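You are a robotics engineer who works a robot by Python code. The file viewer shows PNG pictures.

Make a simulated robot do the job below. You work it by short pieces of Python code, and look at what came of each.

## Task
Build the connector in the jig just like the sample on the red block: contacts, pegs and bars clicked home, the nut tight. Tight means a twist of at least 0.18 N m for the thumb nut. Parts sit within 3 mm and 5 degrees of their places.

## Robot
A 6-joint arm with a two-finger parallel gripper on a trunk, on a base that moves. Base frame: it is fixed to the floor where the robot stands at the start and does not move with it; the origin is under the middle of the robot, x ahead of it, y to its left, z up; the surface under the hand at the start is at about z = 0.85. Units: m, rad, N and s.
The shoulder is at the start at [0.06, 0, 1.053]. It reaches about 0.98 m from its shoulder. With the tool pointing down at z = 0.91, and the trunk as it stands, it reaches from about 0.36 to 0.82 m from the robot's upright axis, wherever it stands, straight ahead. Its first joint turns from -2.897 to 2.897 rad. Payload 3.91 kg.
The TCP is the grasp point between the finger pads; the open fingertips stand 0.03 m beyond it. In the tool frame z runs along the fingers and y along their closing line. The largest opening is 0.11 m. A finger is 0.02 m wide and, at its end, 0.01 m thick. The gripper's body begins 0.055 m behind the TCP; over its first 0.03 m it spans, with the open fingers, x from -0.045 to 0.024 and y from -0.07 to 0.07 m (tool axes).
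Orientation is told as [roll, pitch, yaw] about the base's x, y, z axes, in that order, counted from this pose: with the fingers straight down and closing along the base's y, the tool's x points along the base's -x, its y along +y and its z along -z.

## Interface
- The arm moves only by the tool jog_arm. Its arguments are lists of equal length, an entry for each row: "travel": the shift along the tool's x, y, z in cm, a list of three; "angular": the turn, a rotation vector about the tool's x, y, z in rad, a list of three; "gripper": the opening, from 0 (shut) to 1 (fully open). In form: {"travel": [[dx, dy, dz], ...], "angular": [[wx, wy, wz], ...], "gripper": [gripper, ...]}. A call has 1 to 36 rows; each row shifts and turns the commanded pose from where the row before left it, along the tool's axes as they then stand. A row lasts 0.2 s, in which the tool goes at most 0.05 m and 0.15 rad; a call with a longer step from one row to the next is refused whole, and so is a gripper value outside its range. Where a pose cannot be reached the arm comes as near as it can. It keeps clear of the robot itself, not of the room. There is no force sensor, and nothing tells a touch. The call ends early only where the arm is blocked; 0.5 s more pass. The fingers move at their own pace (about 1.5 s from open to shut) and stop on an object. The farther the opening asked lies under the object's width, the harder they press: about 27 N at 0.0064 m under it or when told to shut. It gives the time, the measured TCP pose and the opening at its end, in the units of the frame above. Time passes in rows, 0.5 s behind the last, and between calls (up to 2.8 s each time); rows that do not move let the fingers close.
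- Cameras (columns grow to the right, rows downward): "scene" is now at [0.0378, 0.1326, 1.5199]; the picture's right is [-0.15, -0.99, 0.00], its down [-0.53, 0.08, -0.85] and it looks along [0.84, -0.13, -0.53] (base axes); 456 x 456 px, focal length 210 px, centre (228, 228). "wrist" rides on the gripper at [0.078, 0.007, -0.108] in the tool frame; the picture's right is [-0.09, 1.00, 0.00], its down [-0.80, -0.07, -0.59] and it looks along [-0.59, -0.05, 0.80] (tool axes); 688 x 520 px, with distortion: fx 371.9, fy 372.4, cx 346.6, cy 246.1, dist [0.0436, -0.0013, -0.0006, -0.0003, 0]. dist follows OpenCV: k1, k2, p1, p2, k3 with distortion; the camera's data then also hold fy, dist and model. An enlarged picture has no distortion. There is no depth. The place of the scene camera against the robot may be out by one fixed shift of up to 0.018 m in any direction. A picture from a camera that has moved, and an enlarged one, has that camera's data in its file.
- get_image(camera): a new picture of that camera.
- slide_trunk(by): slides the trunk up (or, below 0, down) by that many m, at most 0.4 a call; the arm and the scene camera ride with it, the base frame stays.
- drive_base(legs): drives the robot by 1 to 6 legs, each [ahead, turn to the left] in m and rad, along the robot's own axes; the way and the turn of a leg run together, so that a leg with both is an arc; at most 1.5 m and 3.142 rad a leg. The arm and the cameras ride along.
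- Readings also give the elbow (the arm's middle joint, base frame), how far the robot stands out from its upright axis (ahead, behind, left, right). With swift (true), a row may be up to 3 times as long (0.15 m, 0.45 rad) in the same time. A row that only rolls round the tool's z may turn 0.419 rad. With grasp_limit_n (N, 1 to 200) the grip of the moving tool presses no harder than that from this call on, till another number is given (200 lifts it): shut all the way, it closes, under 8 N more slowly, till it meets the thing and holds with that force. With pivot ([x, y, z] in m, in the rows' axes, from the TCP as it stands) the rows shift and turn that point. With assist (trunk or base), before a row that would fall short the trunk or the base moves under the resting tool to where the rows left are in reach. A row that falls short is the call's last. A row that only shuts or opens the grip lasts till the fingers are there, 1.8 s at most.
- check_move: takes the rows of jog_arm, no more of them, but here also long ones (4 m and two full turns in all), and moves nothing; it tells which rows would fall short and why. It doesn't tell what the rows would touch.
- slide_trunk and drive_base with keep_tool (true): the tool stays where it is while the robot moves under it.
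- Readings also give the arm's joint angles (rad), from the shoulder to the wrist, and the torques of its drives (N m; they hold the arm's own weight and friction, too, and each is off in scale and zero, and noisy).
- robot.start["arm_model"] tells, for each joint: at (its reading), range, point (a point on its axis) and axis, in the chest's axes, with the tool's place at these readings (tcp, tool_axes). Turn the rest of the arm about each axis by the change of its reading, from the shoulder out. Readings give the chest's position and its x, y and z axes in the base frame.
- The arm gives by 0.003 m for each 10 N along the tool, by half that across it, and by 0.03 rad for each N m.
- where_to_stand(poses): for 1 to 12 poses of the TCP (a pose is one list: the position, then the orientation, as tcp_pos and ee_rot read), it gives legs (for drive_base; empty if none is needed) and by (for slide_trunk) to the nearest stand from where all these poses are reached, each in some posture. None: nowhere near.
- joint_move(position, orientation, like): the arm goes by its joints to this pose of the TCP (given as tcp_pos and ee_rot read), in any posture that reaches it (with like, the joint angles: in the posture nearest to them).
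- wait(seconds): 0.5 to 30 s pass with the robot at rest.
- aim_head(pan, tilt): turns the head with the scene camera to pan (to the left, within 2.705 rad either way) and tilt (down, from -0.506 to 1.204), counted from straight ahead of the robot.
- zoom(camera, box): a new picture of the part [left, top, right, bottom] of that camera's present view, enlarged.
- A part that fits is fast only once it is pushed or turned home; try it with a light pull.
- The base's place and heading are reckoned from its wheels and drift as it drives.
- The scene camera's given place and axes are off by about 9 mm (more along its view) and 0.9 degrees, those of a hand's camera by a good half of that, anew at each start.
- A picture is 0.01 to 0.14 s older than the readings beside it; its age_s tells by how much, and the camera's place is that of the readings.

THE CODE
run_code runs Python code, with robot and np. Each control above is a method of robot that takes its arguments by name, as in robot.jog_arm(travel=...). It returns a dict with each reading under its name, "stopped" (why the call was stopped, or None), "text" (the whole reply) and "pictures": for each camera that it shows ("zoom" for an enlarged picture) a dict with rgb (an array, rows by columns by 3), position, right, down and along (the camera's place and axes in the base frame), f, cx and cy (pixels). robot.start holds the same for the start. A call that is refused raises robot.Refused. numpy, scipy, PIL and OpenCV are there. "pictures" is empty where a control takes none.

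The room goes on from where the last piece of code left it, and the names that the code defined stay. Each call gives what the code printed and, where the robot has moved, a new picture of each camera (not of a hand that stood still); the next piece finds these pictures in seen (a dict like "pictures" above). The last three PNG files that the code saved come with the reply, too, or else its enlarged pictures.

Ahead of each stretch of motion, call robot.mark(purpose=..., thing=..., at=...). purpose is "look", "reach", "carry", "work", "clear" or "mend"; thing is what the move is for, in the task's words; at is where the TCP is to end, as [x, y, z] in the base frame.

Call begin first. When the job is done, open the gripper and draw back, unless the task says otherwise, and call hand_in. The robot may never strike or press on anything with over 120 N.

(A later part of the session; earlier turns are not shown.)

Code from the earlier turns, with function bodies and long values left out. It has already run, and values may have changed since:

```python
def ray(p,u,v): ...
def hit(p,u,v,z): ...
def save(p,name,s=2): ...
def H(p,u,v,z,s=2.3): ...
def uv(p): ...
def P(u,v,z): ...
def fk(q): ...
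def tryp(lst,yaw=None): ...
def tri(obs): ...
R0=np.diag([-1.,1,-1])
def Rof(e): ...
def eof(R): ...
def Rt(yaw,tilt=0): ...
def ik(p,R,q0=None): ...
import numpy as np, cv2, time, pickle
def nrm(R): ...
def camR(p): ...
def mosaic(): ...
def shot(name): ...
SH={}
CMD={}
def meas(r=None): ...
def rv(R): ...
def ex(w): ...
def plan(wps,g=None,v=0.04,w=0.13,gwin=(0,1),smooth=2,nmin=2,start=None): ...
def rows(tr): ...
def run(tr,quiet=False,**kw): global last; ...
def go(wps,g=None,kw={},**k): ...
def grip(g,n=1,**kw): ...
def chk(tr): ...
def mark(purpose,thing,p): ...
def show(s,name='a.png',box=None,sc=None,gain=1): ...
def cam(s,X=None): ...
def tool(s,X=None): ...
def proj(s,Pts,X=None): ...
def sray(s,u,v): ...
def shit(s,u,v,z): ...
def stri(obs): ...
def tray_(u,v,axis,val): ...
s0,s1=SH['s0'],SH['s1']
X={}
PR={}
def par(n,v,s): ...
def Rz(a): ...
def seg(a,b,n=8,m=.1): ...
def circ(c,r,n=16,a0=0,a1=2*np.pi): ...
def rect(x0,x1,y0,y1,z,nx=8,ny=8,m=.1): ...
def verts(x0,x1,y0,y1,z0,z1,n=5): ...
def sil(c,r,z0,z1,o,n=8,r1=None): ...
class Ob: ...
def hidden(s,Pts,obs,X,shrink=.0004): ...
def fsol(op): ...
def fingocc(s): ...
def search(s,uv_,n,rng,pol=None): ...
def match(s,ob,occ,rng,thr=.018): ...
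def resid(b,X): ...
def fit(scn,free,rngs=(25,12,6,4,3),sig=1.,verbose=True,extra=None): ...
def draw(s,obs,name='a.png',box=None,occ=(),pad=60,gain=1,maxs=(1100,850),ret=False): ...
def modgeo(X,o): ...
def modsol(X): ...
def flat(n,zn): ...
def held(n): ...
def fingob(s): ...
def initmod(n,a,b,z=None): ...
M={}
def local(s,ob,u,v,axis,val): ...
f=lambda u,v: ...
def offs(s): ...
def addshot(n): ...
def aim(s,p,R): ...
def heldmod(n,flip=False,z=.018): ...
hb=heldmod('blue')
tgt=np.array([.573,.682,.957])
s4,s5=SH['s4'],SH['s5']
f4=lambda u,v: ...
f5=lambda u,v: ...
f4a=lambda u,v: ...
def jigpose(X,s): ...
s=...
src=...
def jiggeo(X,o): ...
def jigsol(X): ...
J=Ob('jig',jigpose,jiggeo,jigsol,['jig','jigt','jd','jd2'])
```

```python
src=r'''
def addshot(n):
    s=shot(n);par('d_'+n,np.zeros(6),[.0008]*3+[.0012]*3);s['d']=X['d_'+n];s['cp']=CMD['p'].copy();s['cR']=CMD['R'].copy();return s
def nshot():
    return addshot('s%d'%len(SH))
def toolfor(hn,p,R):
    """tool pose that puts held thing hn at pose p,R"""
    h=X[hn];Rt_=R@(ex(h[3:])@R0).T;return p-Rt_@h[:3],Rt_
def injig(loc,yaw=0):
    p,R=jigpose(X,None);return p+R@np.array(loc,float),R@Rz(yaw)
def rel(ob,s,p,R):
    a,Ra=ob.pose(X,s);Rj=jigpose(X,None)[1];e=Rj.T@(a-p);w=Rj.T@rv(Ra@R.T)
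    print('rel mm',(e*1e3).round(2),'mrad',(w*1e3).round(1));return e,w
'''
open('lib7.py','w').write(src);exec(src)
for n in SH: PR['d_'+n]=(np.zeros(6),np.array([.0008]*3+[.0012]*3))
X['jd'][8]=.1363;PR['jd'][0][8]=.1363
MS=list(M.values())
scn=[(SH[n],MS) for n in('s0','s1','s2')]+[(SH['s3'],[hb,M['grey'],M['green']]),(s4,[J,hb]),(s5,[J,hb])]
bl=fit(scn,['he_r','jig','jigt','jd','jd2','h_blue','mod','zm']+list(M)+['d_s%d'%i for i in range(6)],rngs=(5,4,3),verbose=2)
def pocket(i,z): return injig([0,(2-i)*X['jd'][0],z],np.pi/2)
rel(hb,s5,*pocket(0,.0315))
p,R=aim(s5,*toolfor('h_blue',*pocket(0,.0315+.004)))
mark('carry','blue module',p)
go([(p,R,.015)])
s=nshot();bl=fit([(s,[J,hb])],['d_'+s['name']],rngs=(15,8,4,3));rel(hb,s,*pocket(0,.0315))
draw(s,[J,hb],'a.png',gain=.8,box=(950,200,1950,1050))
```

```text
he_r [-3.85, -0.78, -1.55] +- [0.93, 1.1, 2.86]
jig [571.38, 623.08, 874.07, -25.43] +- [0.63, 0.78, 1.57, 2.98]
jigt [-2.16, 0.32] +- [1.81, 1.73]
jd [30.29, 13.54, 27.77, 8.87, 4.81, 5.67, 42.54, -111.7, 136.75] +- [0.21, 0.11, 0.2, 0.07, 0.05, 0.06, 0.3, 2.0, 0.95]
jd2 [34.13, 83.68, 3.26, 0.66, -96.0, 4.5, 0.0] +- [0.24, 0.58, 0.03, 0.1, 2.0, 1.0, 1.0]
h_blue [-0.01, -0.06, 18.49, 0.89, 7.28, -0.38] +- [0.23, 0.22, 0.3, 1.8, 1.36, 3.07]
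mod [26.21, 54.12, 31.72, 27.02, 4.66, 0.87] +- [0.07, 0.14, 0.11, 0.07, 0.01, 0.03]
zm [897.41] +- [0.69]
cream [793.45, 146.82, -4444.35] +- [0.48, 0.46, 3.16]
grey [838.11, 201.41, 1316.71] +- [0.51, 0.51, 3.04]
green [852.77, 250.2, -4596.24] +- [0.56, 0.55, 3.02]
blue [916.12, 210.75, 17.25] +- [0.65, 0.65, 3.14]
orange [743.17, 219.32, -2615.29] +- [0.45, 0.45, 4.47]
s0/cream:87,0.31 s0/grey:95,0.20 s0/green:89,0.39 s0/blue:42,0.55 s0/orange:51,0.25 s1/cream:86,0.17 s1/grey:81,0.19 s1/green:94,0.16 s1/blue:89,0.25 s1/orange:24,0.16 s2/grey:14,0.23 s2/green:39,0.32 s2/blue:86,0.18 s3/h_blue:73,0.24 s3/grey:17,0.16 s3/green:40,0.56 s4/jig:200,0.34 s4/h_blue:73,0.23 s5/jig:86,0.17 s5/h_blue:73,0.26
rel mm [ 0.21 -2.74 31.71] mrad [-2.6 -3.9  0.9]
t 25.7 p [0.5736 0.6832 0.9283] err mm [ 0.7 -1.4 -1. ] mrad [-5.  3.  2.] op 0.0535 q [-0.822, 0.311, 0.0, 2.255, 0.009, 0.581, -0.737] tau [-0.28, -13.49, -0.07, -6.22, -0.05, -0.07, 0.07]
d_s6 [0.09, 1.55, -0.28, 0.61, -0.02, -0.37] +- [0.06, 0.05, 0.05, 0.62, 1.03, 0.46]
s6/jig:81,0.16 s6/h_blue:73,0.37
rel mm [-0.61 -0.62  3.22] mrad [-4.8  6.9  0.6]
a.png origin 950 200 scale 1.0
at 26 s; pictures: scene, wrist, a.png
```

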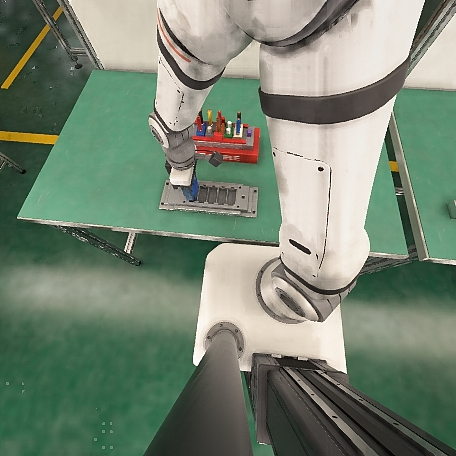

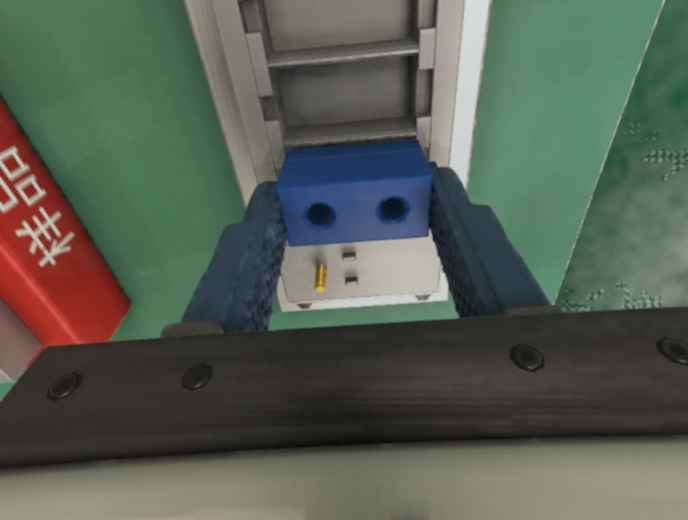

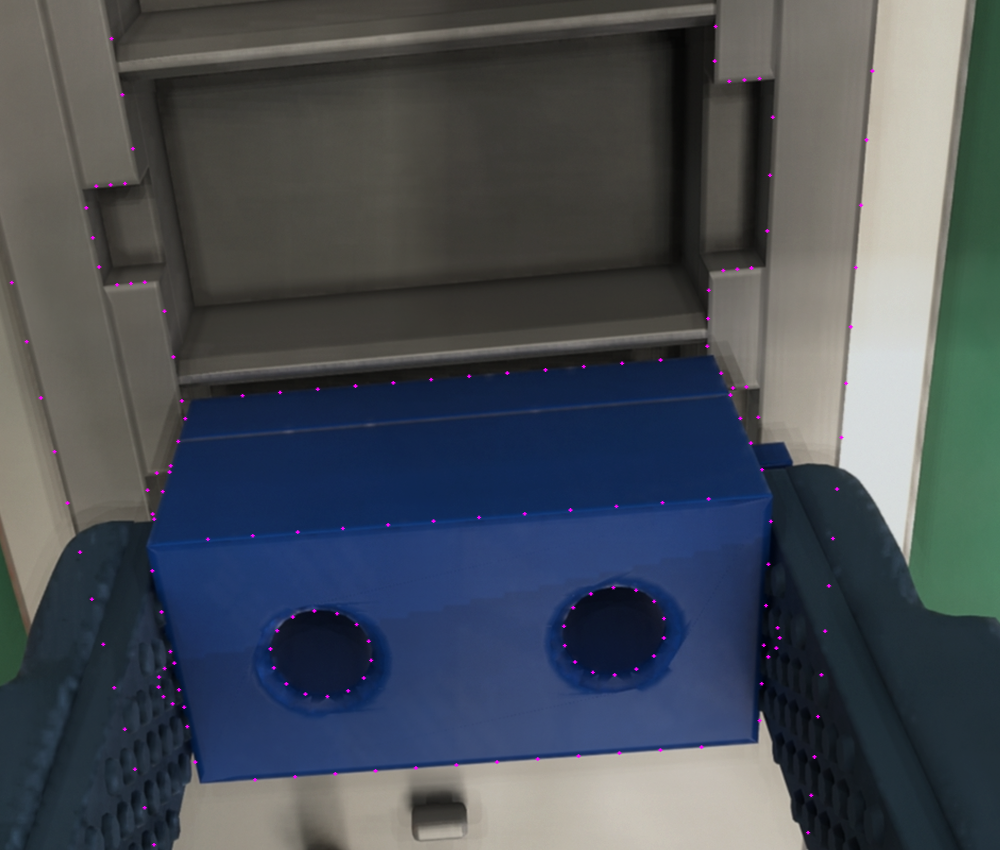

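```python
src=r'''
def tiperr(ob,s,tip,p):
    a,Ra=ob.pose(X,s);e=a+Ra@np.array(tip)-p;print('tip err mm',(e*1e3).round(2));return e
'''
open('lib7.py','a').write(src);exec(src)
e=tiperr(hb,s,[0,0,-.0317],pocket(0,0)[0])
p1=CMD['p']-e+[0,0,.002];p2=CMD['p']-e+[0,0,-.006]
mark('carry','blue module',p2)
run([(p1,CMD['R'],CMD['g']),(p1*.75+p2*.25,CMD['R'],CMD['g']),(p1*.35+p2*.65,CMD['R'],CMD['g']),(p2,CMD['R'],CMD['g'])])
s=nshot();bl=fit([(s,[J,hb])],['d_'+s['name'],'h_blue'],rngs=(15,8,4,3));rel(hb,s,*pocket(0,.0317))
draw(s,[J,hb],'a.png',gain=.8,box=(950,200,1950,1050),maxs=(800,700))
```

```text
tip err mm [-0.85 -0.75  3.02]
t 26.7 p [0.5741 0.6835 0.9187] err mm [ 0.3 -1.8 -1.6] mrad [-5.  2.  2.] op 0.0535 q [-0.824, 0.333, 0.0, 2.255, 0.003, 0.562, -0.731] tau [-1.23, -12.97, 0.57, -7.19, 0.1, -0.61, 0.06]
d_s7 [-1.1, -0.14, -0.39, 1.67, 0.13, -0.61] +- [0.06, 0.04, 0.05, 0.59, 1.03, 0.45]
h_blue [0.07, -0.07, 18.36, -5.41, 9.37, -3.28] +- [0.08, 0.03, 0.13, 3.83, 2.82, 2.68]
s7/jig:77,0.20 s7/h_blue:61,0.24
rel mm [ 0.5   0.06 -5.18] mrad [-9.9 12.   3.7]
a.png origin 950 200 scale 0.8
at 27 s; pictures: scene, wrist, a.png
```

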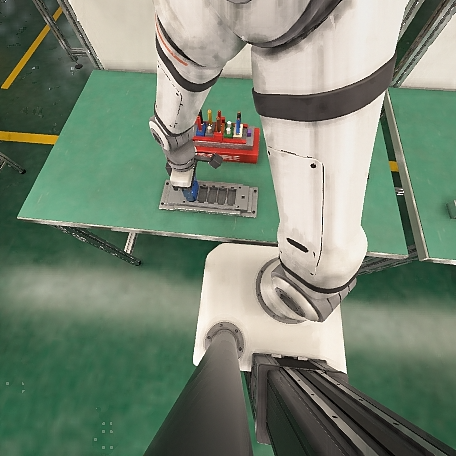

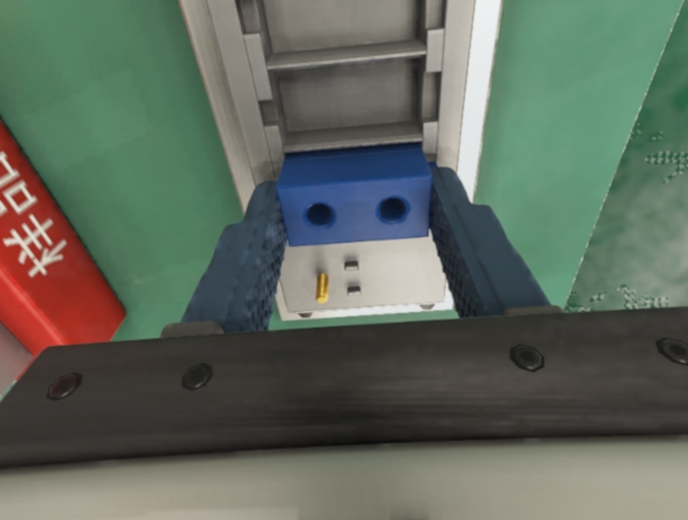

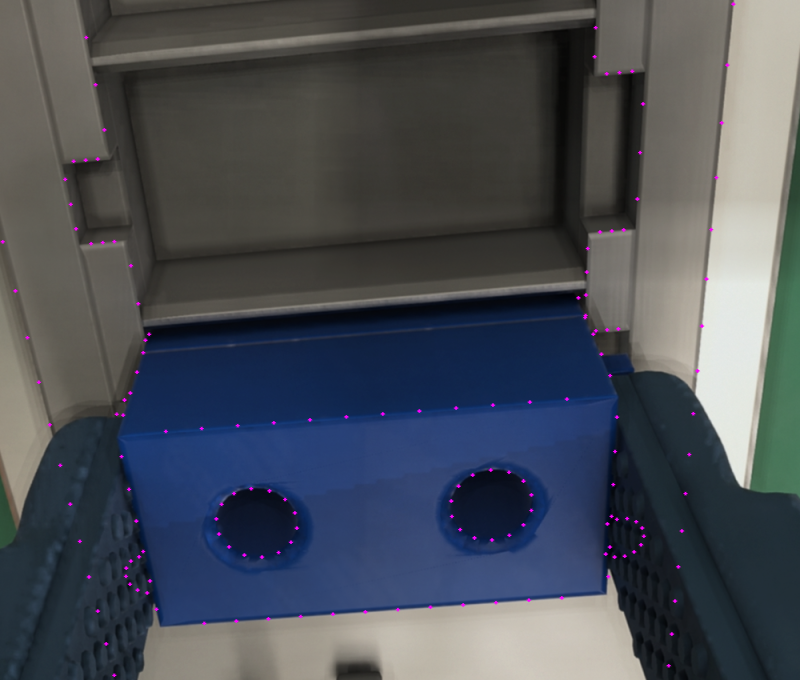

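```python
s6=SH['s6']
print(local(s6,J,1400,487,1,.0438),local(s6,J,1400,548,1,.0438+.001),local(s4,J,*f4(500,165),1,.0741))
d=-local(s4,J,*f4(500,165),1,.0741)[2]*1e-3
dz=(.0317-.00518)-(.0317-d)+.0015;print(dz)
mark('work','blue module',CMD['p']-[0,0,dz])
go([(CMD['p']+[-.0003,0,-min(dz,.014)],None,.006)],smooth=1)
s=nshot();bl=fit([(s,[J,hb])],['d_'+s['name'],'h_blue'],rngs=(15,8,4,3));rel(hb,s,*pocket(0,0))
draw(s,[J,hb],'a.png',gain=.8,box=(950,200,1950,1150),maxs=(800,700))
```

```text
[ -1.5  43.8 -16.3] [-1.1 44.8 -0.2] [  1.4  74.1 -17.6]
0.01392
t 27.6 p [0.5733 0.6848 0.9114] err mm [-0.2 -0.6  5.1] mrad [-4. -3.  3.] op 0.0535 q [-0.826, 0.353, 0.0, 2.26, 0.002, 0.529, -0.73] tau [-1.3, -8.31, 0.17, -4.95, 0.37, -1.07, 0.02]
d_s8 [0.25, 0.05, -1.37, -1.6, 0.46, -1.52] +- [0.05, 0.03, 0.04, 0.55, 1.02, 0.45]
h_blue [-0.02, -0.07, 18.48, -3.76, 9.12, -2.17] +- [0.07, 0.03, 0.13, 5.23, 2.84, 3.41]
s8/jig:74,0.29 s8/h_blue:58,0.24
rel mm [-0.32 -0.02 17.32] mrad [-5.7  5.3  2.6]
a.png origin 950 200 scale 0.737
at 28 s; pictures: scene, wrist, a.png
```

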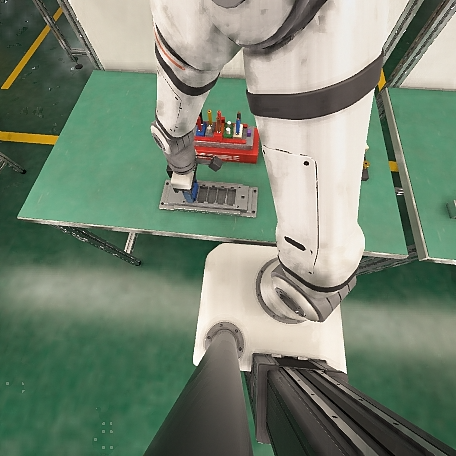

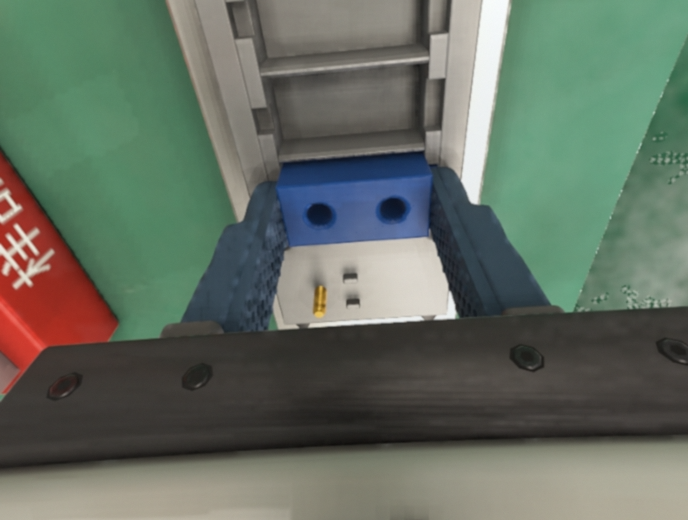

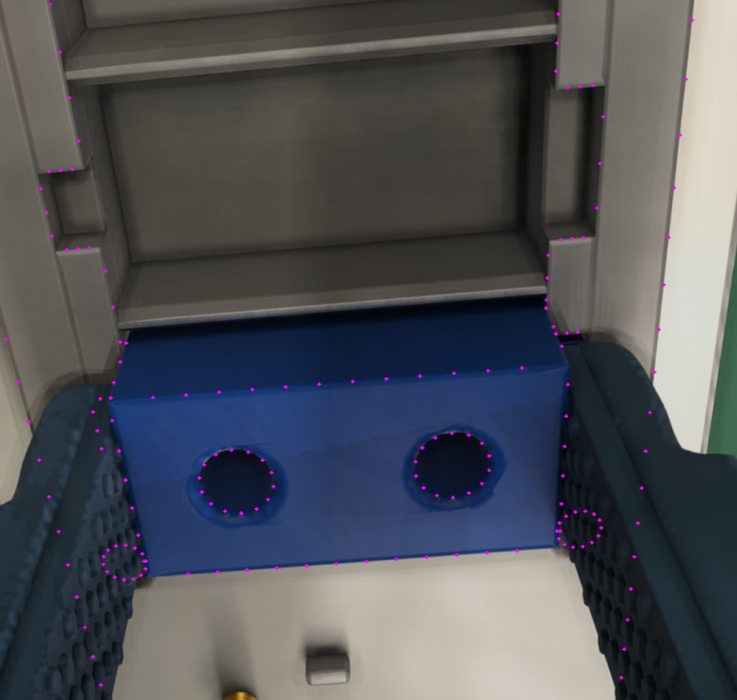

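```python
yy=2*X['jd'][0]
print('notch',local(s4,J,*f4(785,214),1,yy+.00887),local(s4,J,*f4(785,181),1,yy+.00887),local(s4,J,*f4(232,213),1,yy+.0048),local(s4,J,*f4(232,182),1,yy+.0048))
show(s0,'a.png',(1570,800,1790,1090),gain=.7)
show(s4,'b.png',(0,650,700,1400),gain=1.2)
show(s,'c.png',(1600,560,1900,800),gain=1.8,sc=2.5)
```

```text
notch [-30.4  69.4   0.1] [-30.8  69.4  -5.8] [30.3 65.4 -0.1] [30.8 65.4 -5.7]
a.png origin 1570 800 scale 3.103
b.png origin 0 650 scale 1.2
c.png origin 1600 560 scale 2.5
at 28 s; pictures: a.png, b.png, c.png
```

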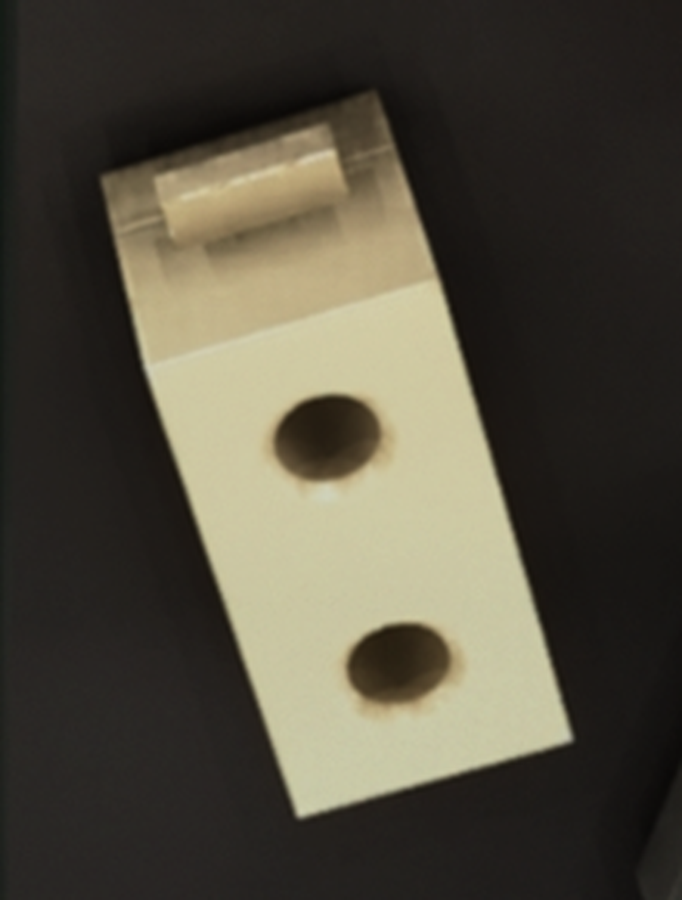

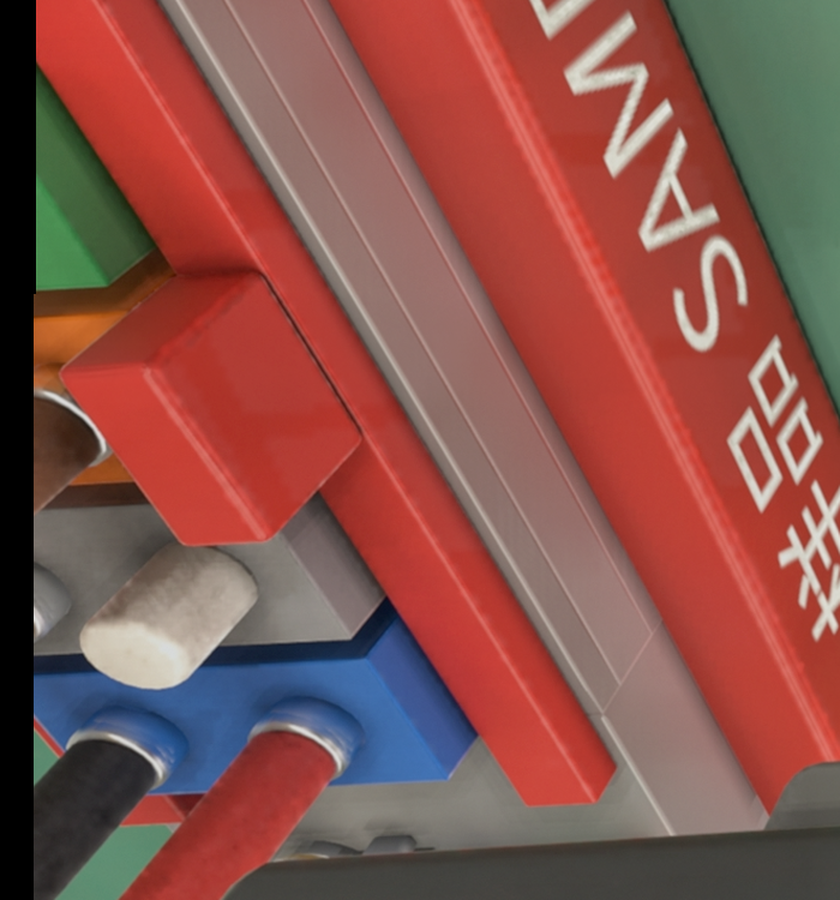

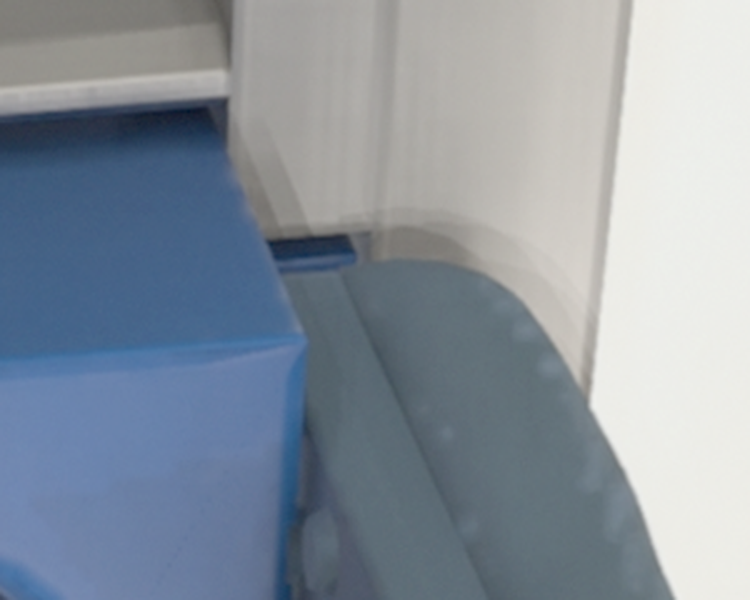

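```python
f=lambda u,v:(1570+u/3.103,800+v/3.103)
for q in[(177,245),(347,192)]: print('root',local(s0,M['cream'],*f(*q),1,.027))
for q in[(165,205),(337,152),(157,178),(328,124)]: print('outer',local(s0,M['cream'],*f(*q),1,.032))
# sample: blue module corner heights, from the plane of its left face
fs=lambda u,v:(u/1.2,650+v/1.2)
for z in(.895,.9,.905): print(z,shit(s4,*fs(603,712),z).round(4),shit(s4,*fs(672,832),z).round(4))
print('ear in jig',local(s,J,1600+350/2.5,560+256/2.5,1,2*X['jd'][0]-.0078))
```

```text
root [ -7.7  27.  -16.7]
root [  7.9  27.  -16.8]
outer [ -7.5  32.  -16. ]
outer [  8.1  32.  -15.9]
outer [ -7.6  32.  -20.6]
outer [  8.1  32.  -20.6]
0.895 [0.7595 0.7137 0.895 ] [0.7606 0.7458 0.895 ]
0.9 [0.7549 0.7088 0.9   ] [0.756  0.7403 0.9   ]
0.905 [0.7504 0.704  0.905 ] [0.7514 0.7347 0.905 ]
ear in jig [-32.6  52.8   0.6]
at 28 s; pictures: none, as the robot has not moved
```

```python
mark('clear','blue module',CMD['p']+[0,0,.03])
p=CMD['p']+[0,0,.004]
run([(p,CMD['R'],.046),(p,CMD['R'],.068),(p+[0,0,.008],CMD['R'],.068),(p+[0,0,.022],CMD['R'],.068),(p+[0,0,.03],CMD['R'],.068)])
s=nshot()
def jigmod(n,i):
    par('j_'+n,[0,(2-i)*X['jd'][0],.016,0,0,0],[.001,.001,.003,.01,.01,.02])
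    def pose(X,s):
        p,R=jigpose(X,s);h=X['j_'+n];return p+R@h[:3],R@ex(h[3:])@Rz(np.pi/2)
    return Ob('j_'+n,pose,modgeo,modsol,['j_'+n,'jig','jigt','mod'])
JM={};JM['blue']=jigmod('blue',0)
bl=fit([(s,[J,JM['blue']])],['d_'+s['name'],'j_blue'],rngs=(15,8,4,3))
draw(s,[J,JM['blue']],'a.png',gain=1.1,box=(950,100,1950,1150),maxs=(1000,1000))
```

```text
t 29.5 p [0.5736 0.6835 0.9395] err mm [ 0.1 -1.9 -0.8] mrad [-4. -3.  3.] op 0.0687 q [-0.824, 0.286, 0.0, 2.244, 0.003, 0.611, -0.731] tau [-0.17, -12.81, -0.11, -6.72, 0.01, 0.02, 0.1]
d_s9 [-1.53, -0.34, 0.42, 1.51, 0.41, -0.34] +- [0.07, 0.06, 0.06, 0.73, 1.01, 0.34]
j_blue [-0.32, 60.33, 17.62, -3.42, 0.74, -0.06] +- [0.04, 0.07, 0.13, 3.46, 4.74, 2.47]
s9/jig:125,0.43 s9/j_blue:70,0.20
a.png origin 950 100 scale 0.952
at 29 s; pictures: scene, wrist, a.png
```

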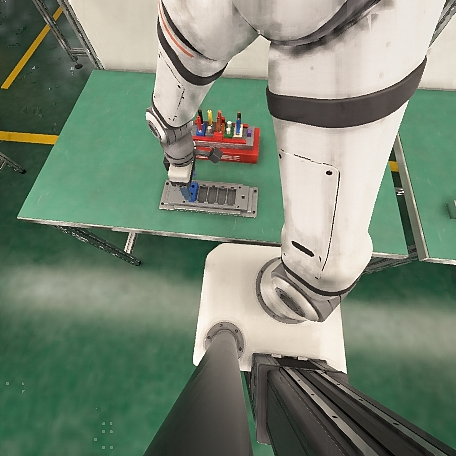

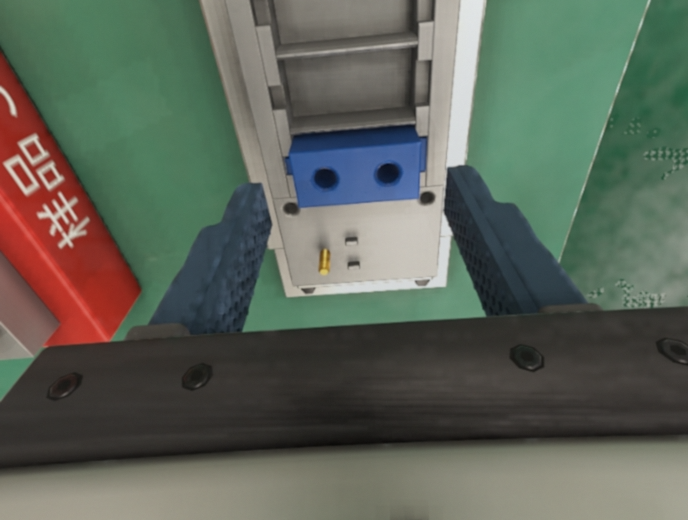

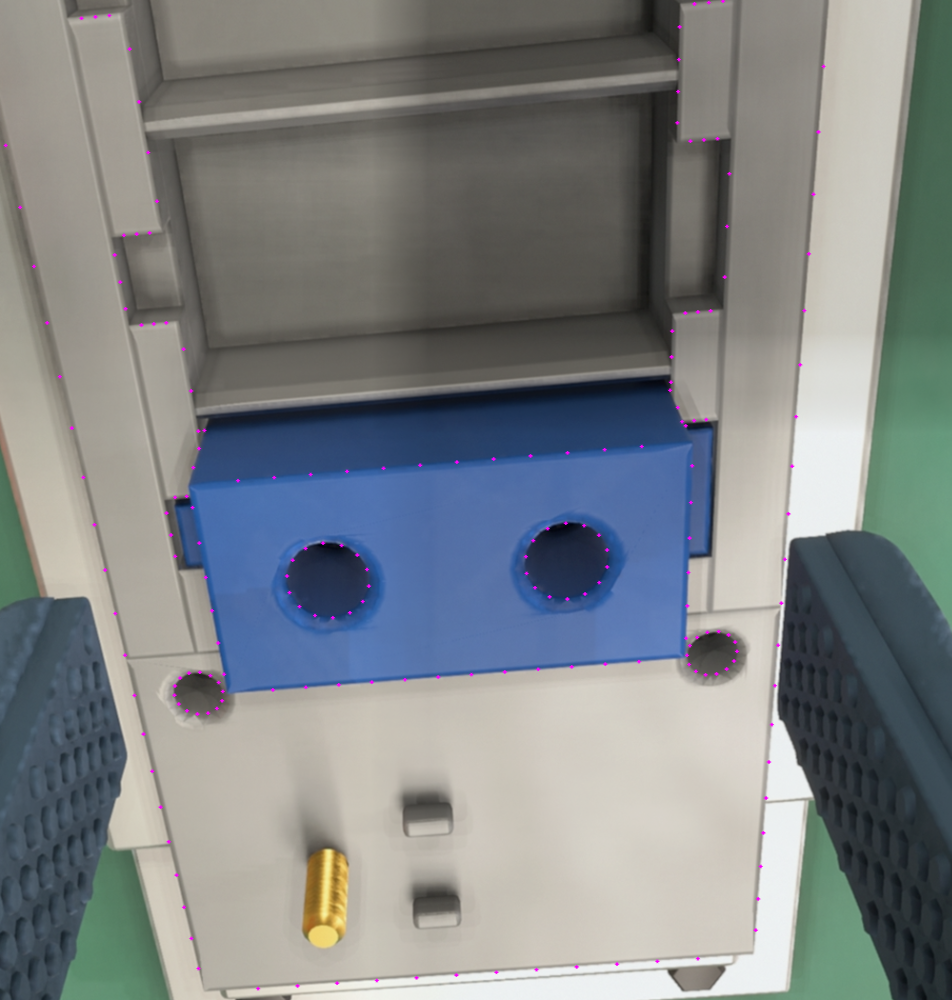

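```python
def hover_mod(n,flip=False):
    pb,Rb=M[n].pose(X,None);yaw=(X[n][2]+(np.pi if flip else 0)+np.pi)%(2*np.pi)-np.pi
    tgt=pb+[0,0,.058];p0=CMD['p'].copy();y0=eof(CMD['R'])[2]
    d=tgt-p0;d[2]=0;d/=np.linalg.norm(d)
    tr=plan([(np.r_[p0[:2],.99]+d*.02,None),([.64,.45,1.0],Rt((y0+yaw)/2)),(tgt+[0,0,.035]-d*.03,Rt(yaw)),(tgt+[.0005,.0012,.001],None,.025)],g=.072)
    mark('reach',n+' module',tgt);run(tr);return nshot(),yaw
s,yaw=hover_mod('grey')
MS=[M[k] for k in('grey','green','cream','orange')]
bl=fit([(s,MS)],['d_'+s['name']],rngs=(30,15,8,4,3))
scn=[(SH[n],list(M.values())) for n in('s0','s1','s2')]+[(SH['s3'],[hb,M['grey'],M['green']]),(s4,[J,hb]),(s5,[J,hb]),(s6,[J,hb]),(SH['s7'],[J],[hb]),(SH['s8'],[J],[hb]),(SH['s9'],[J,JM['blue']]),(s,MS)]
X['jd'][8]=.1345
bl=fit(scn,['he_r','jig','jigt','jd','jd2','h_blue','j_blue','mod','zm']+list(M)+['d_s%d'%i for i in range(11)],rngs=(6,4,3))
draw(s,MS,'a.png')
```

```text
t 33.6 p [0.8383 0.2019 0.956 ] err mm [-0.3 -0.7 -0.4] mrad [-3.  2. -0.] op 0.0714 q [0.346, 0.595, 0.0, 1.655, -0.003, 0.892, -1.667] tau [-0.84, -20.3, 0.14, -8.18, -0.11, -0.08, 0.11]
d_s10 [0.64, 0.25, -1.14, 1.32, -0.82, -2.25] +- [0.04, 0.06, 0.06, 0.79, 0.52, 0.26]
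s10/grey:7,0.94 s10/green:92,0.23 s10/cream:22,0.90 s10/orange:92,0.71
he_r [-3.78, -1.64, -0.53] +- [0.74, 0.83, 2.67]
jig [571.81, 622.9, 875.2, -26.01] +- [0.36, 0.39, 0.91, 2.71]
jigt [-2.76, -0.98] +- [1.22, 1.15]
jd [30.21, 13.45, 27.62, 8.75, 4.71, 5.65, 42.34, -111.71, 135.7] +- [0.15, 0.09, 0.14, 0.05, 0.03, 0.03, 0.21, 2.0, 0.69]
jd2 [33.97, 83.4, 3.25, 0.6, -96.0, 4.5, 0.0] +- [0.17, 0.42, 0.02, 0.09, 2.0, 1.0, 1.0]
h_blue [-0.06, -0.14, 18.34, 1.06, 5.85, 0.89] +- [0.2, 0.2, 0.28, 1.52, 1.13, 2.84]
j_blue [-0.3, 60.43, 16.82, -3.14, 0.95, -0.32] +- [0.04, 0.19, 0.88, 3.64, 4.72, 2.45]
mod [26.17, 54.1, 31.79, 27.01, 4.67, 0.88] +- [0.06, 0.13, 0.09, 0.07, 0.01, 0.02]
zm [897.85] +- [0.61]
cream [793.44, 146.79, -4444.17] +- [0.39, 0.39, 2.93]
grey [838.09, 201.29, 1316.47] +- [0.43, 0.43, 2.88]
green [852.8, 250.04, -4596.97] +- [0.48, 0.48, 2.79]
blue [916.1, 210.59, 16.73] +- [0.54, 0.56, 2.98]
orange [743.16, 219.19, -2614.29] +- [0.4, 0.4, 2.78]
d_s0 [0.3, 0.14, 1.02, 0.05, -0.94, 0.86] +- [0.66, 0.69, 0.52, 0.9, 0.88, 0.67]
d_s1 [-0.03, 0.47, -0.31, 0.87, -0.37, 0.96] +- [0.41, 0.41, 0.42, 0.91, 0.88, 0.62]
d_s2 [-0.87, -0.53, 0.04, -0.21, 1.55, -0.92] +- [0.43, 0.44, 0.39, 0.99, 0.95, 0.71]
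d_s3 [-0.0, -0.14, 0.02, -0.27, -0.19, 0.65] +- [0.43, 0.44, 0.43, 0.97, 1.15, 0.75]
d_s4 [0.11, -0.31, -0.96, -0.44, 0.19, 1.13] +- [0.43, 0.58, 0.51, 0.85, 1.02, 0.56]
d_s5 [0.63, 0.05, 1.3, 1.1, -0.25, 0.04] +- [0.34, 0.34, 0.34, 0.84, 1.09, 0.63]
d_s6 [0.45, 1.25, 0.09, 1.17, -0.46, 0.16] +- [0.34, 0.34, 0.34, 0.76, 1.06, 0.62]
d_s7 [-0.69, -0.38, -0.07, 0.64, 0.41, -0.29] +- [0.34, 0.34, 0.35, 0.83, 1.08, 0.62]
d_s8 [0.65, -0.24, -0.91, -1.01, 0.25, -1.14] +- [0.34, 0.34, 0.37, 0.71, 1.03, 0.62]
d_s9 [-1.16, -0.36, 0.57, -1.5, -0.03, 0.05] +- [0.34, 0.34, 0.33, 0.82, 1.01, 0.58]
d_s10 [0.55, 0.08, -0.77, 0.1, -0.46, -1.43] +- [0.42, 0.42, 0.39, 0.95, 0.87, 0.64]
s0/cream:88,0.38 s0/grey:95,0.26 s0/green:92,0.35 s0/blue:42,0.61 s0/orange:51,0.40 s1/cream:87,0.18 s1/grey:82,0.17 s1/green:94,0.15 s1/blue:88,0.26 s1/orange:24,0.22 s2/grey:14,0.25 s2/green:39,0.30 s2/blue:86,0.19 s3/h_blue:73,0.29 s3/grey:17,0.15 s3/green:40,0.50 s4/jig:199,0.32 s4/h_blue:73,0.20 s5/jig:87,0.15 s5/h_blue:73,0.21 s6/jig:79,0.14 s6/h_blue:73,0.33 s7/jig:76,0.13 s8/jig:74,0.14 s9/jig:124,0.20 s9/j_blue:70,0.20 s10/grey:7,0.98 s10/green:92,0.22 s10/cream:22,0.22 s10/orange:92,0.50
a.png origin 1109 0 scale 0.71
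at 34 s; pictures: scene, wrist, a.png
```

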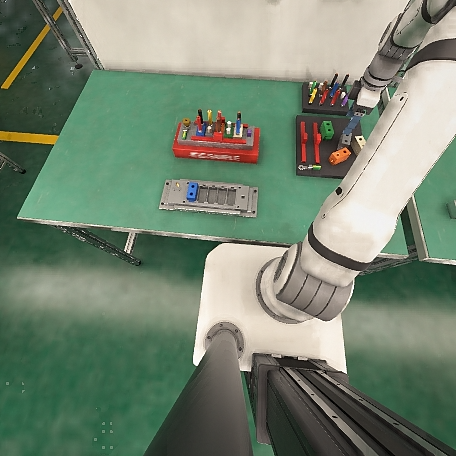

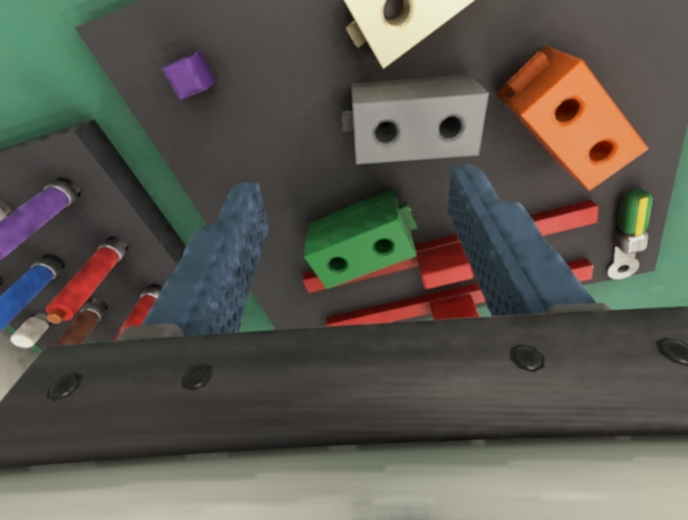

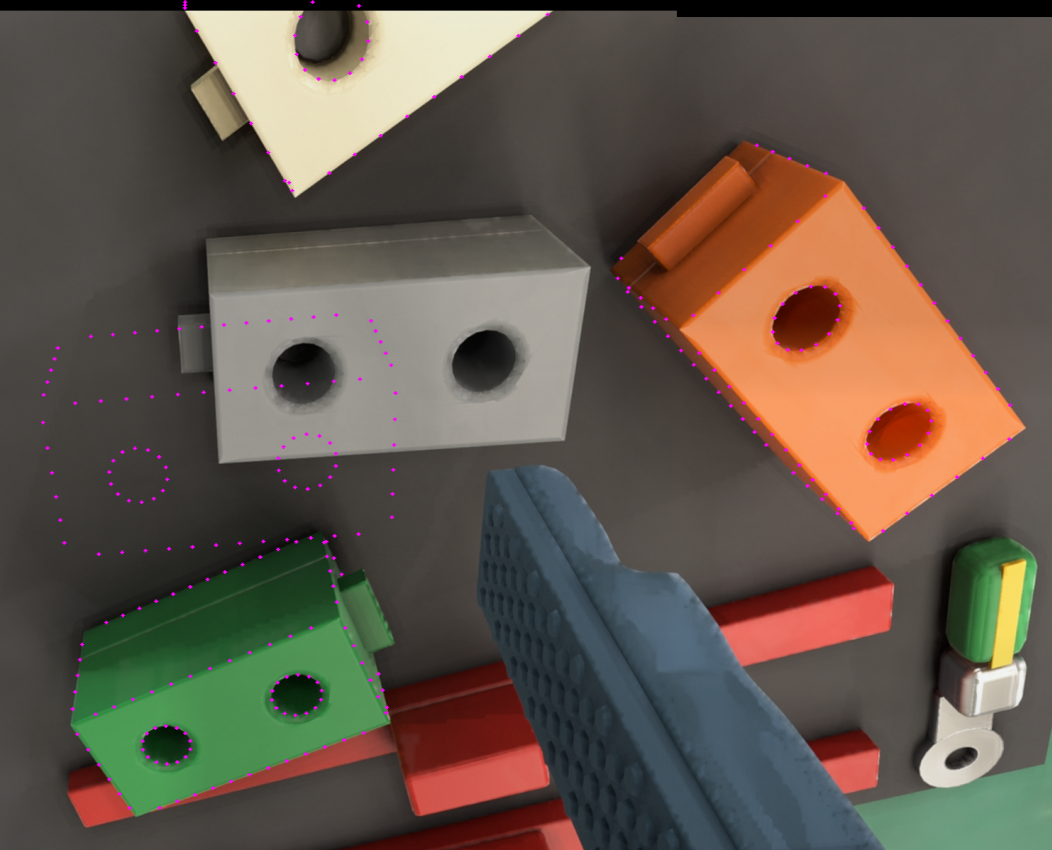

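```python
s10=s;f=lambda u,v:(1109+u/.71,v/.71)
M['grey0']=M['grey']
M['grey']=initmod('greyb',shit(s,*f(485,361),.8969),shit(s,*f(304,373),.8969))
MS=[M[k] for k in('grey','green','cream','orange')]
bl=fit([(s,MS)],['greyb','d_s10'],rngs=(15,8,4,3))
for k in('grey','cream','orange','green'):
    p,R=M[k].pose(X,s);print(k,[(p+R@np.array([a*.013,b*.027,0]))[:2].round(4).tolist() for a in(-1,1) for b in(-1,1)])
p,R=M['grey'].pose(X,s);print('fingers',[(p+R@np.array([a*.01,b,0]))[:2].round(4).tolist() for b in(-.046,.046) for a in(-1,1)])
draw(s,MS,'a.png',maxs=(800,700))
z=robot.zoom(camera='scene',box=[285,70,395,180])['pictures']['zoom'];save(z,'b.png',1.8)
```

```text
greyb [808.68, 194.45, 1299.98] +- [0.02, 0.02, 1.09]
d_s10 [0.56, 0.04, -0.82, 0.98, -0.17, -1.48] +- [0.04, 0.04, 0.05, 0.62, 0.49, 0.24]
s10/greyb:94,0.29 s10/green:92,0.18 s10/cream:22,0.10 s10/orange:92,0.51
grey [[0.8312, 0.1747], [0.7792, 0.1892], [0.8382, 0.1998], [0.7861, 0.2142]]
cream [[0.8229, 0.1414], [0.7709, 0.1271], [0.816, 0.1665], [0.764, 0.1522]]
orange [[0.7408, 0.2491], [0.768, 0.2024], [0.7183, 0.236], [0.7455, 0.1893]]
green [[0.8811, 0.2402], [0.8275, 0.234], [0.8781, 0.2661], [0.8245, 0.2598]]
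fingers [[0.8503, 0.1725], [0.8557, 0.1918], [0.7617, 0.1971], [0.767, 0.2164]]
a.png origin 1150 0 scale 0.555
at 34 s; pictures: a.png, b.png
```

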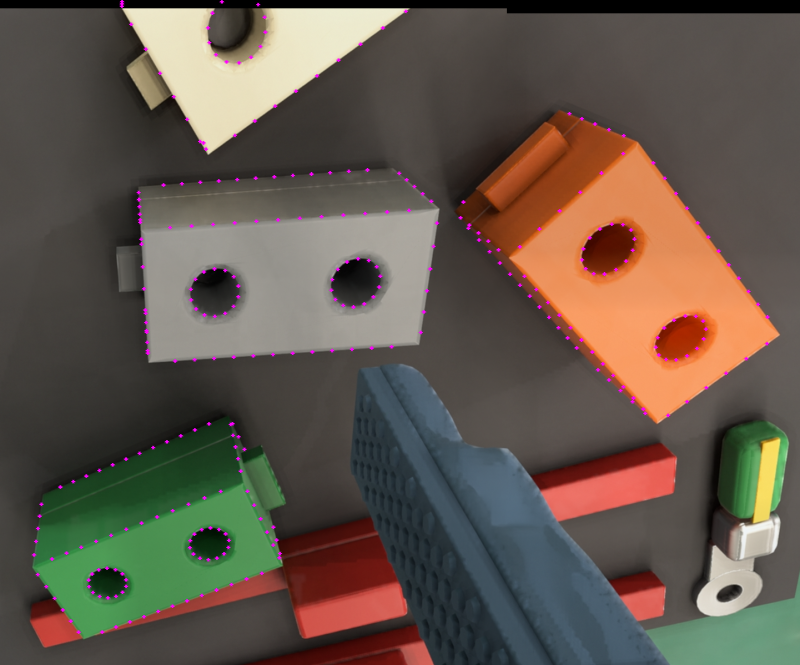

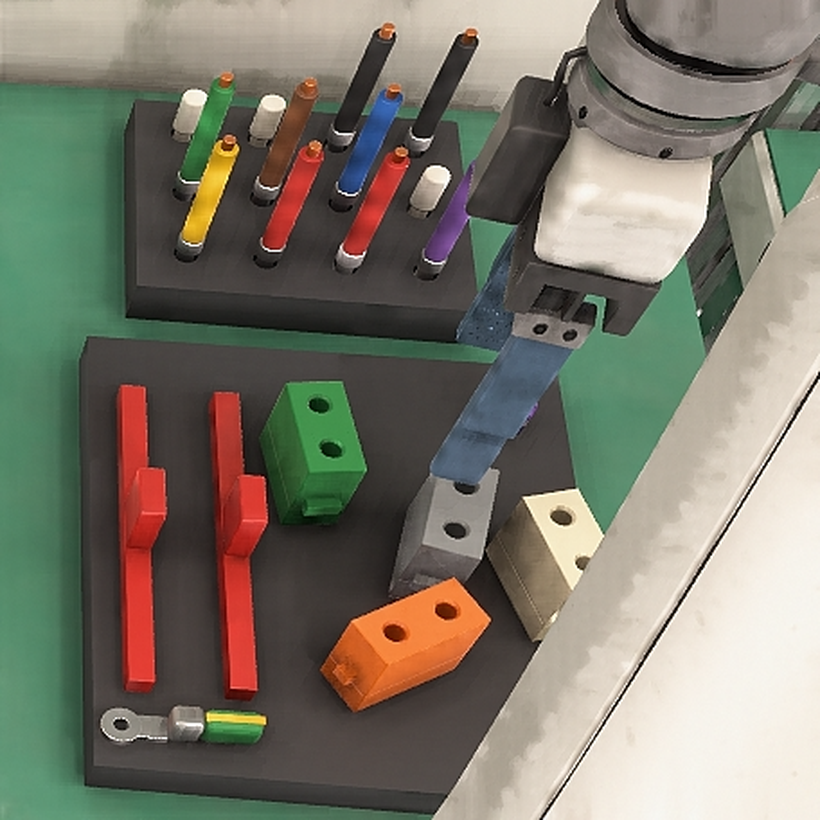

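```python
for n,s in SH.items():
    if 'cp' in s: print(n,s['cp'].round(3),(offs(s)[0]*1e3).round(1),(rv(offs(s)[1])*1e3).round(1),'reading',((s['p']-tool(s)[0])*1e3).round(1))
s=s10
def grasp_mod(n,s,flip=False,g=.068):
    nm=M[n].name;pb,Rb=M[n].pose(X,None);yaw=(X[nm][2]+(np.pi if flip else 0)+np.pi)%(2*np.pi)-np.pi
    p,R=aim(s,pb+[0,0,.03-.012],Rt(yaw))
    mark('reach',n+' module',p)
    far=np.linalg.norm((p-CMD['p'])[:2])>.004
    go(([(p+[0,0,.034],R,.03),(p+[0,0,.022],R,.018)] if far else [])+[(p,R,.018)],g=g,gwin=(0,.5))
    grip(.046)
    s=nshot();h=heldmod(n,flip);bl=fit([(s,[h])],['h_'+n],rngs=(25,12,6,4,3));return s,h
s,hg=grasp_mod('green',s10)
draw(s,[hg],'a.png',maxs=(700,600))
```

```text
s2 [0.916 0.21  0.957] [-0.2  0.  -2.1] [-2.6  4.8 -1.4] reading [ 0.1 -1.5 -0.2]
s3 [0.917 0.211 0.918] [-0.7 -1.7 -1.5] [-3.4 -3.8 -5.1] reading [-0.4 -0.7  0.5]
s4 [0.56 0.57 1.02] [-1.7 -0.6 -0.8] [-1.   4.4  0.8] reading [-0.2  0.9 -0.5]
s5 [0.573 0.682 0.957] [ 0.3 -1.4 -1.1] [ 3.2 -3.   0.6] reading [-0.9 -0.5 -0.5]
s6 [0.573 0.685 0.929] [-0.2 -1.9 -1.8] [-1.6  3.8  1.2] reading [0.9 0.5 0.8]
s7 [0.574 0.685 0.92 ] [ 0.1 -1.8 -1.1] [-6.3  3.4  1.2] reading [ 0.2 -0.1 -0.4]
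s8 [0.573 0.685 0.906] [-0.5 -2.1  3.8] [-0.8 -2.3  1.3] reading [0.3 1.5 1.2]
s9 [0.573 0.685 0.94 ] [ 0.5 -1.9 -1. ] [-4.4 -2.3  0.9] reading [-0.4  0.   0.2]
s10 [0.839 0.203 0.956] [ 0.8 -1.8 -0.7] [-1.2 -0.7  1.1] reading [-1.1  1.   0.3]
t 35.4 p [0.8505 0.2516 0.9149] err mm [-1.5 -0.2 -1.6] mrad [ 1.  1. -3.] op 0.0684 q [0.257, 0.649, 0.0, 1.688, 0.003, 0.806, -1.946] tau [0.03, -20.75, 0.27, -7.7, 0.01, 0.0, 0.02]
t 36.1 p [0.8525 0.2511 0.9145] err mm [ 0.5 -0.7 -2. ] mrad [ 1.  1. -3.] op 0.0536 q [0.257, 0.648, 0.0, 1.691, 0.003, 0.805, -1.948] tau [-0.57, -20.65, 0.06, -7.99, -0.03, -0.09, 0.06]
h_green [0.81, -0.13, 16.73, 1.42, 3.03, 0.45] +- [0.05, 0.03, 0.09, 2.42, 1.26, 1.72]
s11/h_green:75,0.22
a.png origin 1037 497 scale 0.937
at 36 s; pictures: scene, wrist, a.png
```

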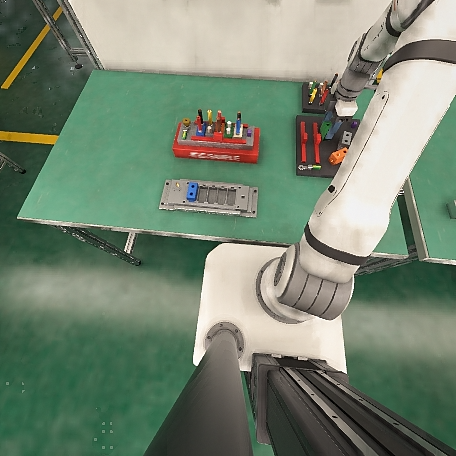

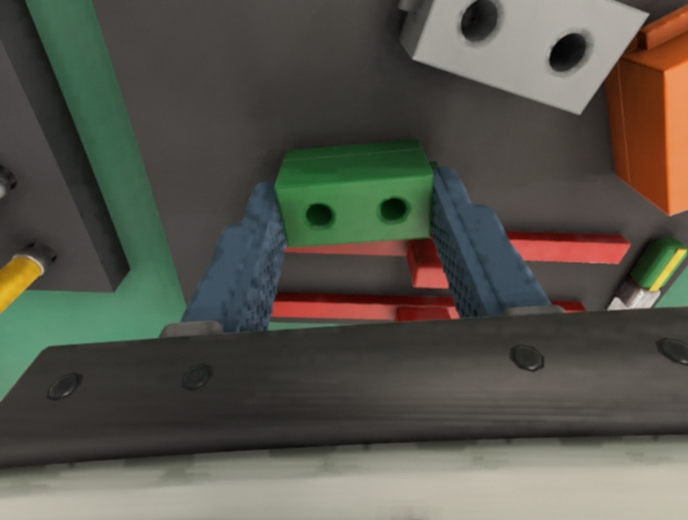

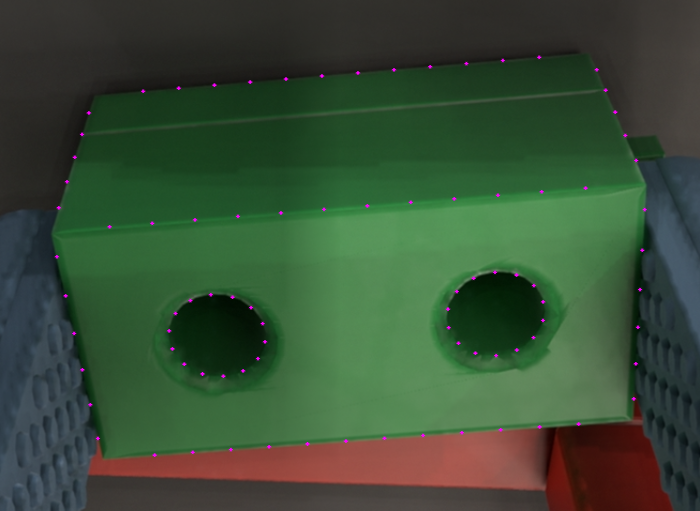

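```python
OFF=np.array([0,-.0016,-.0012])
def carry_mod(n,h,i,zc=.005):
    p,R=toolfor('h_'+n,*pocket(i,.0318+zc));p=p-OFF;p0=CMD['p'].copy()
    y0=eof(CMD['R'])[2];y1=eof(R)[2]
    tr=plan([(p0+[0,0,.06],None,.025),([.68,.42,.995],Rt((y0+y1)/2)),(np.r_[p[0]+.005,p[1]-.015,.98],R),(p+[0,0,.03],R,.025),(p,R,.015)])
    mark('carry',n+' module',p);run(tr);s=nshot()
    bl=fit([(s,[J,h],list(JM.values()))],['d_'+s['name'],'h_'+n],rngs=(20,10,6,4,3));rel(h,s,*pocket(i,.0318))
    e=tiperr(h,s,[0,0,-.0318],pocket(i,0)[0])
    draw(s,[J,h],'a.png',occ=JM.values(),box=(950,200,1950,1150),maxs=(800,700));return s,e
s,e=carry_mod('green',hg,3)
```

```text
t 40.2 p [0.57   0.5929 0.9276] err mm [-0.9 -2.3 -2.4] mrad [-3. -2.  0.] op 0.0535 q [-0.648, 0.197, 0.0, 2.435, -0.007, 0.511, -0.897] tau [-0.24, -11.47, 0.03, -5.73, -0.07, -0.03, 0.0]
d_s12 [0.36, 0.3, -0.79, -1.3, -0.52, -0.78] +- [0.06, 0.03, 0.05, 0.61, 0.94, 0.26]
h_green [0.53, -0.13, 16.86, 1.33, 11.44, 0.18] +- [0.05, 0.03, 0.09, 3.0, 1.31, 2.02]
s12/jig:141,0.44 s12/h_green:76,0.41
rel mm [-0.56 -0.79  4.71] mrad [-13.4  -1.6  -2. ]
tip err mm [-0.54 -1.19  4.72]
a.png origin 950 200 scale 0.737
at 40 s; pictures: scene, wrist, a.png
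```

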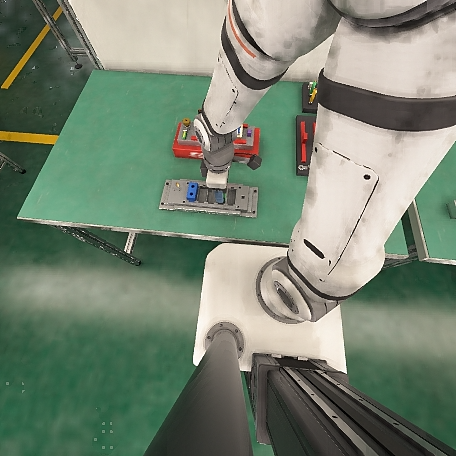

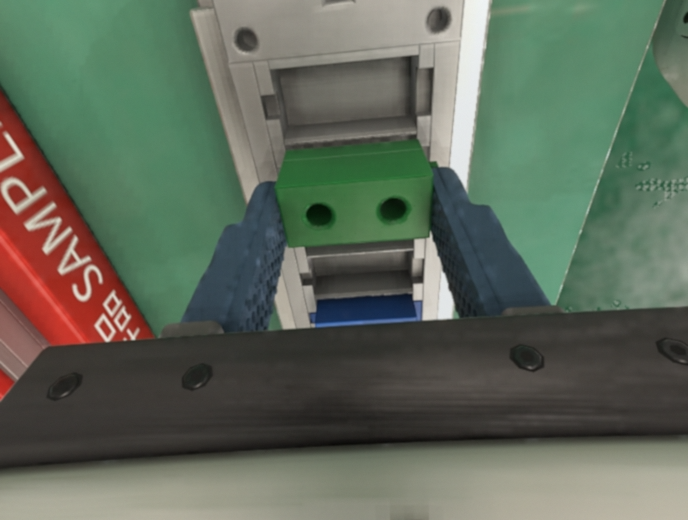

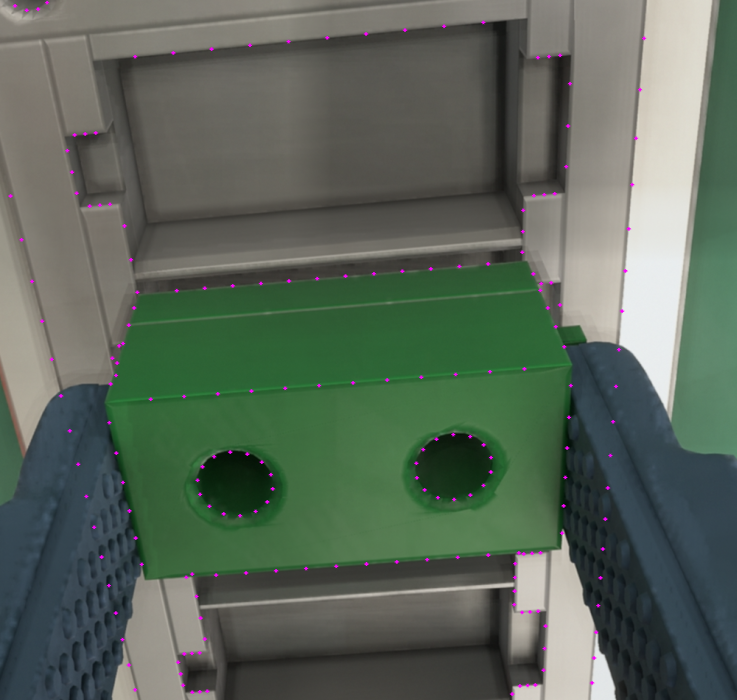

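```python
def insert_mod(n,h,i,e):
    lat=np.r_[e[:2],0];p=CMD['p']-lat;zs_=[e[2]-.002]+list(e[2]+np.array([.001,.005,.010,.014,.0165]))
    mark('carry',n+' module',p-[0,0,zs_[-1]])
    run([(p-[0,0,max(z,0)],CMD['R'],CMD['g']) for z in zs_])
    s=nshot();bl=fit([(s,[J,h],list(JM.values()))],['d_'+s['name'],'h_'+n],rngs=(20,10,6,4,3));e,w=rel(h,s,*pocket(i,0))
    draw(s,[J,h],'a.png',occ=JM.values(),box=(950,200,1950,1150),maxs=(800,700));return s,e
s,e=insert_mod('green',hg,3,e)
```

```text
t 41.7 p [0.57   0.5963 0.9096] err mm [-1.5 -0.1  0.8] mrad [-7. -0.  1.] op 0.0535 q [-0.651, 0.253, 0.0, 2.442, -0.012, 0.45, -0.888] tau [-0.85, -10.63, 0.21, -5.18, 0.35, -0.11, 0.07]
d_s13 [-0.04, -1.13, -1.0, -2.25, 0.02, 0.34] +- [0.04, 0.03, 0.04, 0.59, 0.92, 0.31]
h_green [0.73, -0.15, 16.76, -0.4, -1.79, -0.13] +- [0.06, 0.03, 0.11, 4.67, 2.86, 3.01]
s13/jig:117,0.36 s13/h_green:60,0.26
rel mm [-0.43  0.21 16.81] mrad [-2.4  0.9  0.4]
a.png origin 950 200 scale 0.737
at 42 s; pictures: scene, wrist, a.png
```

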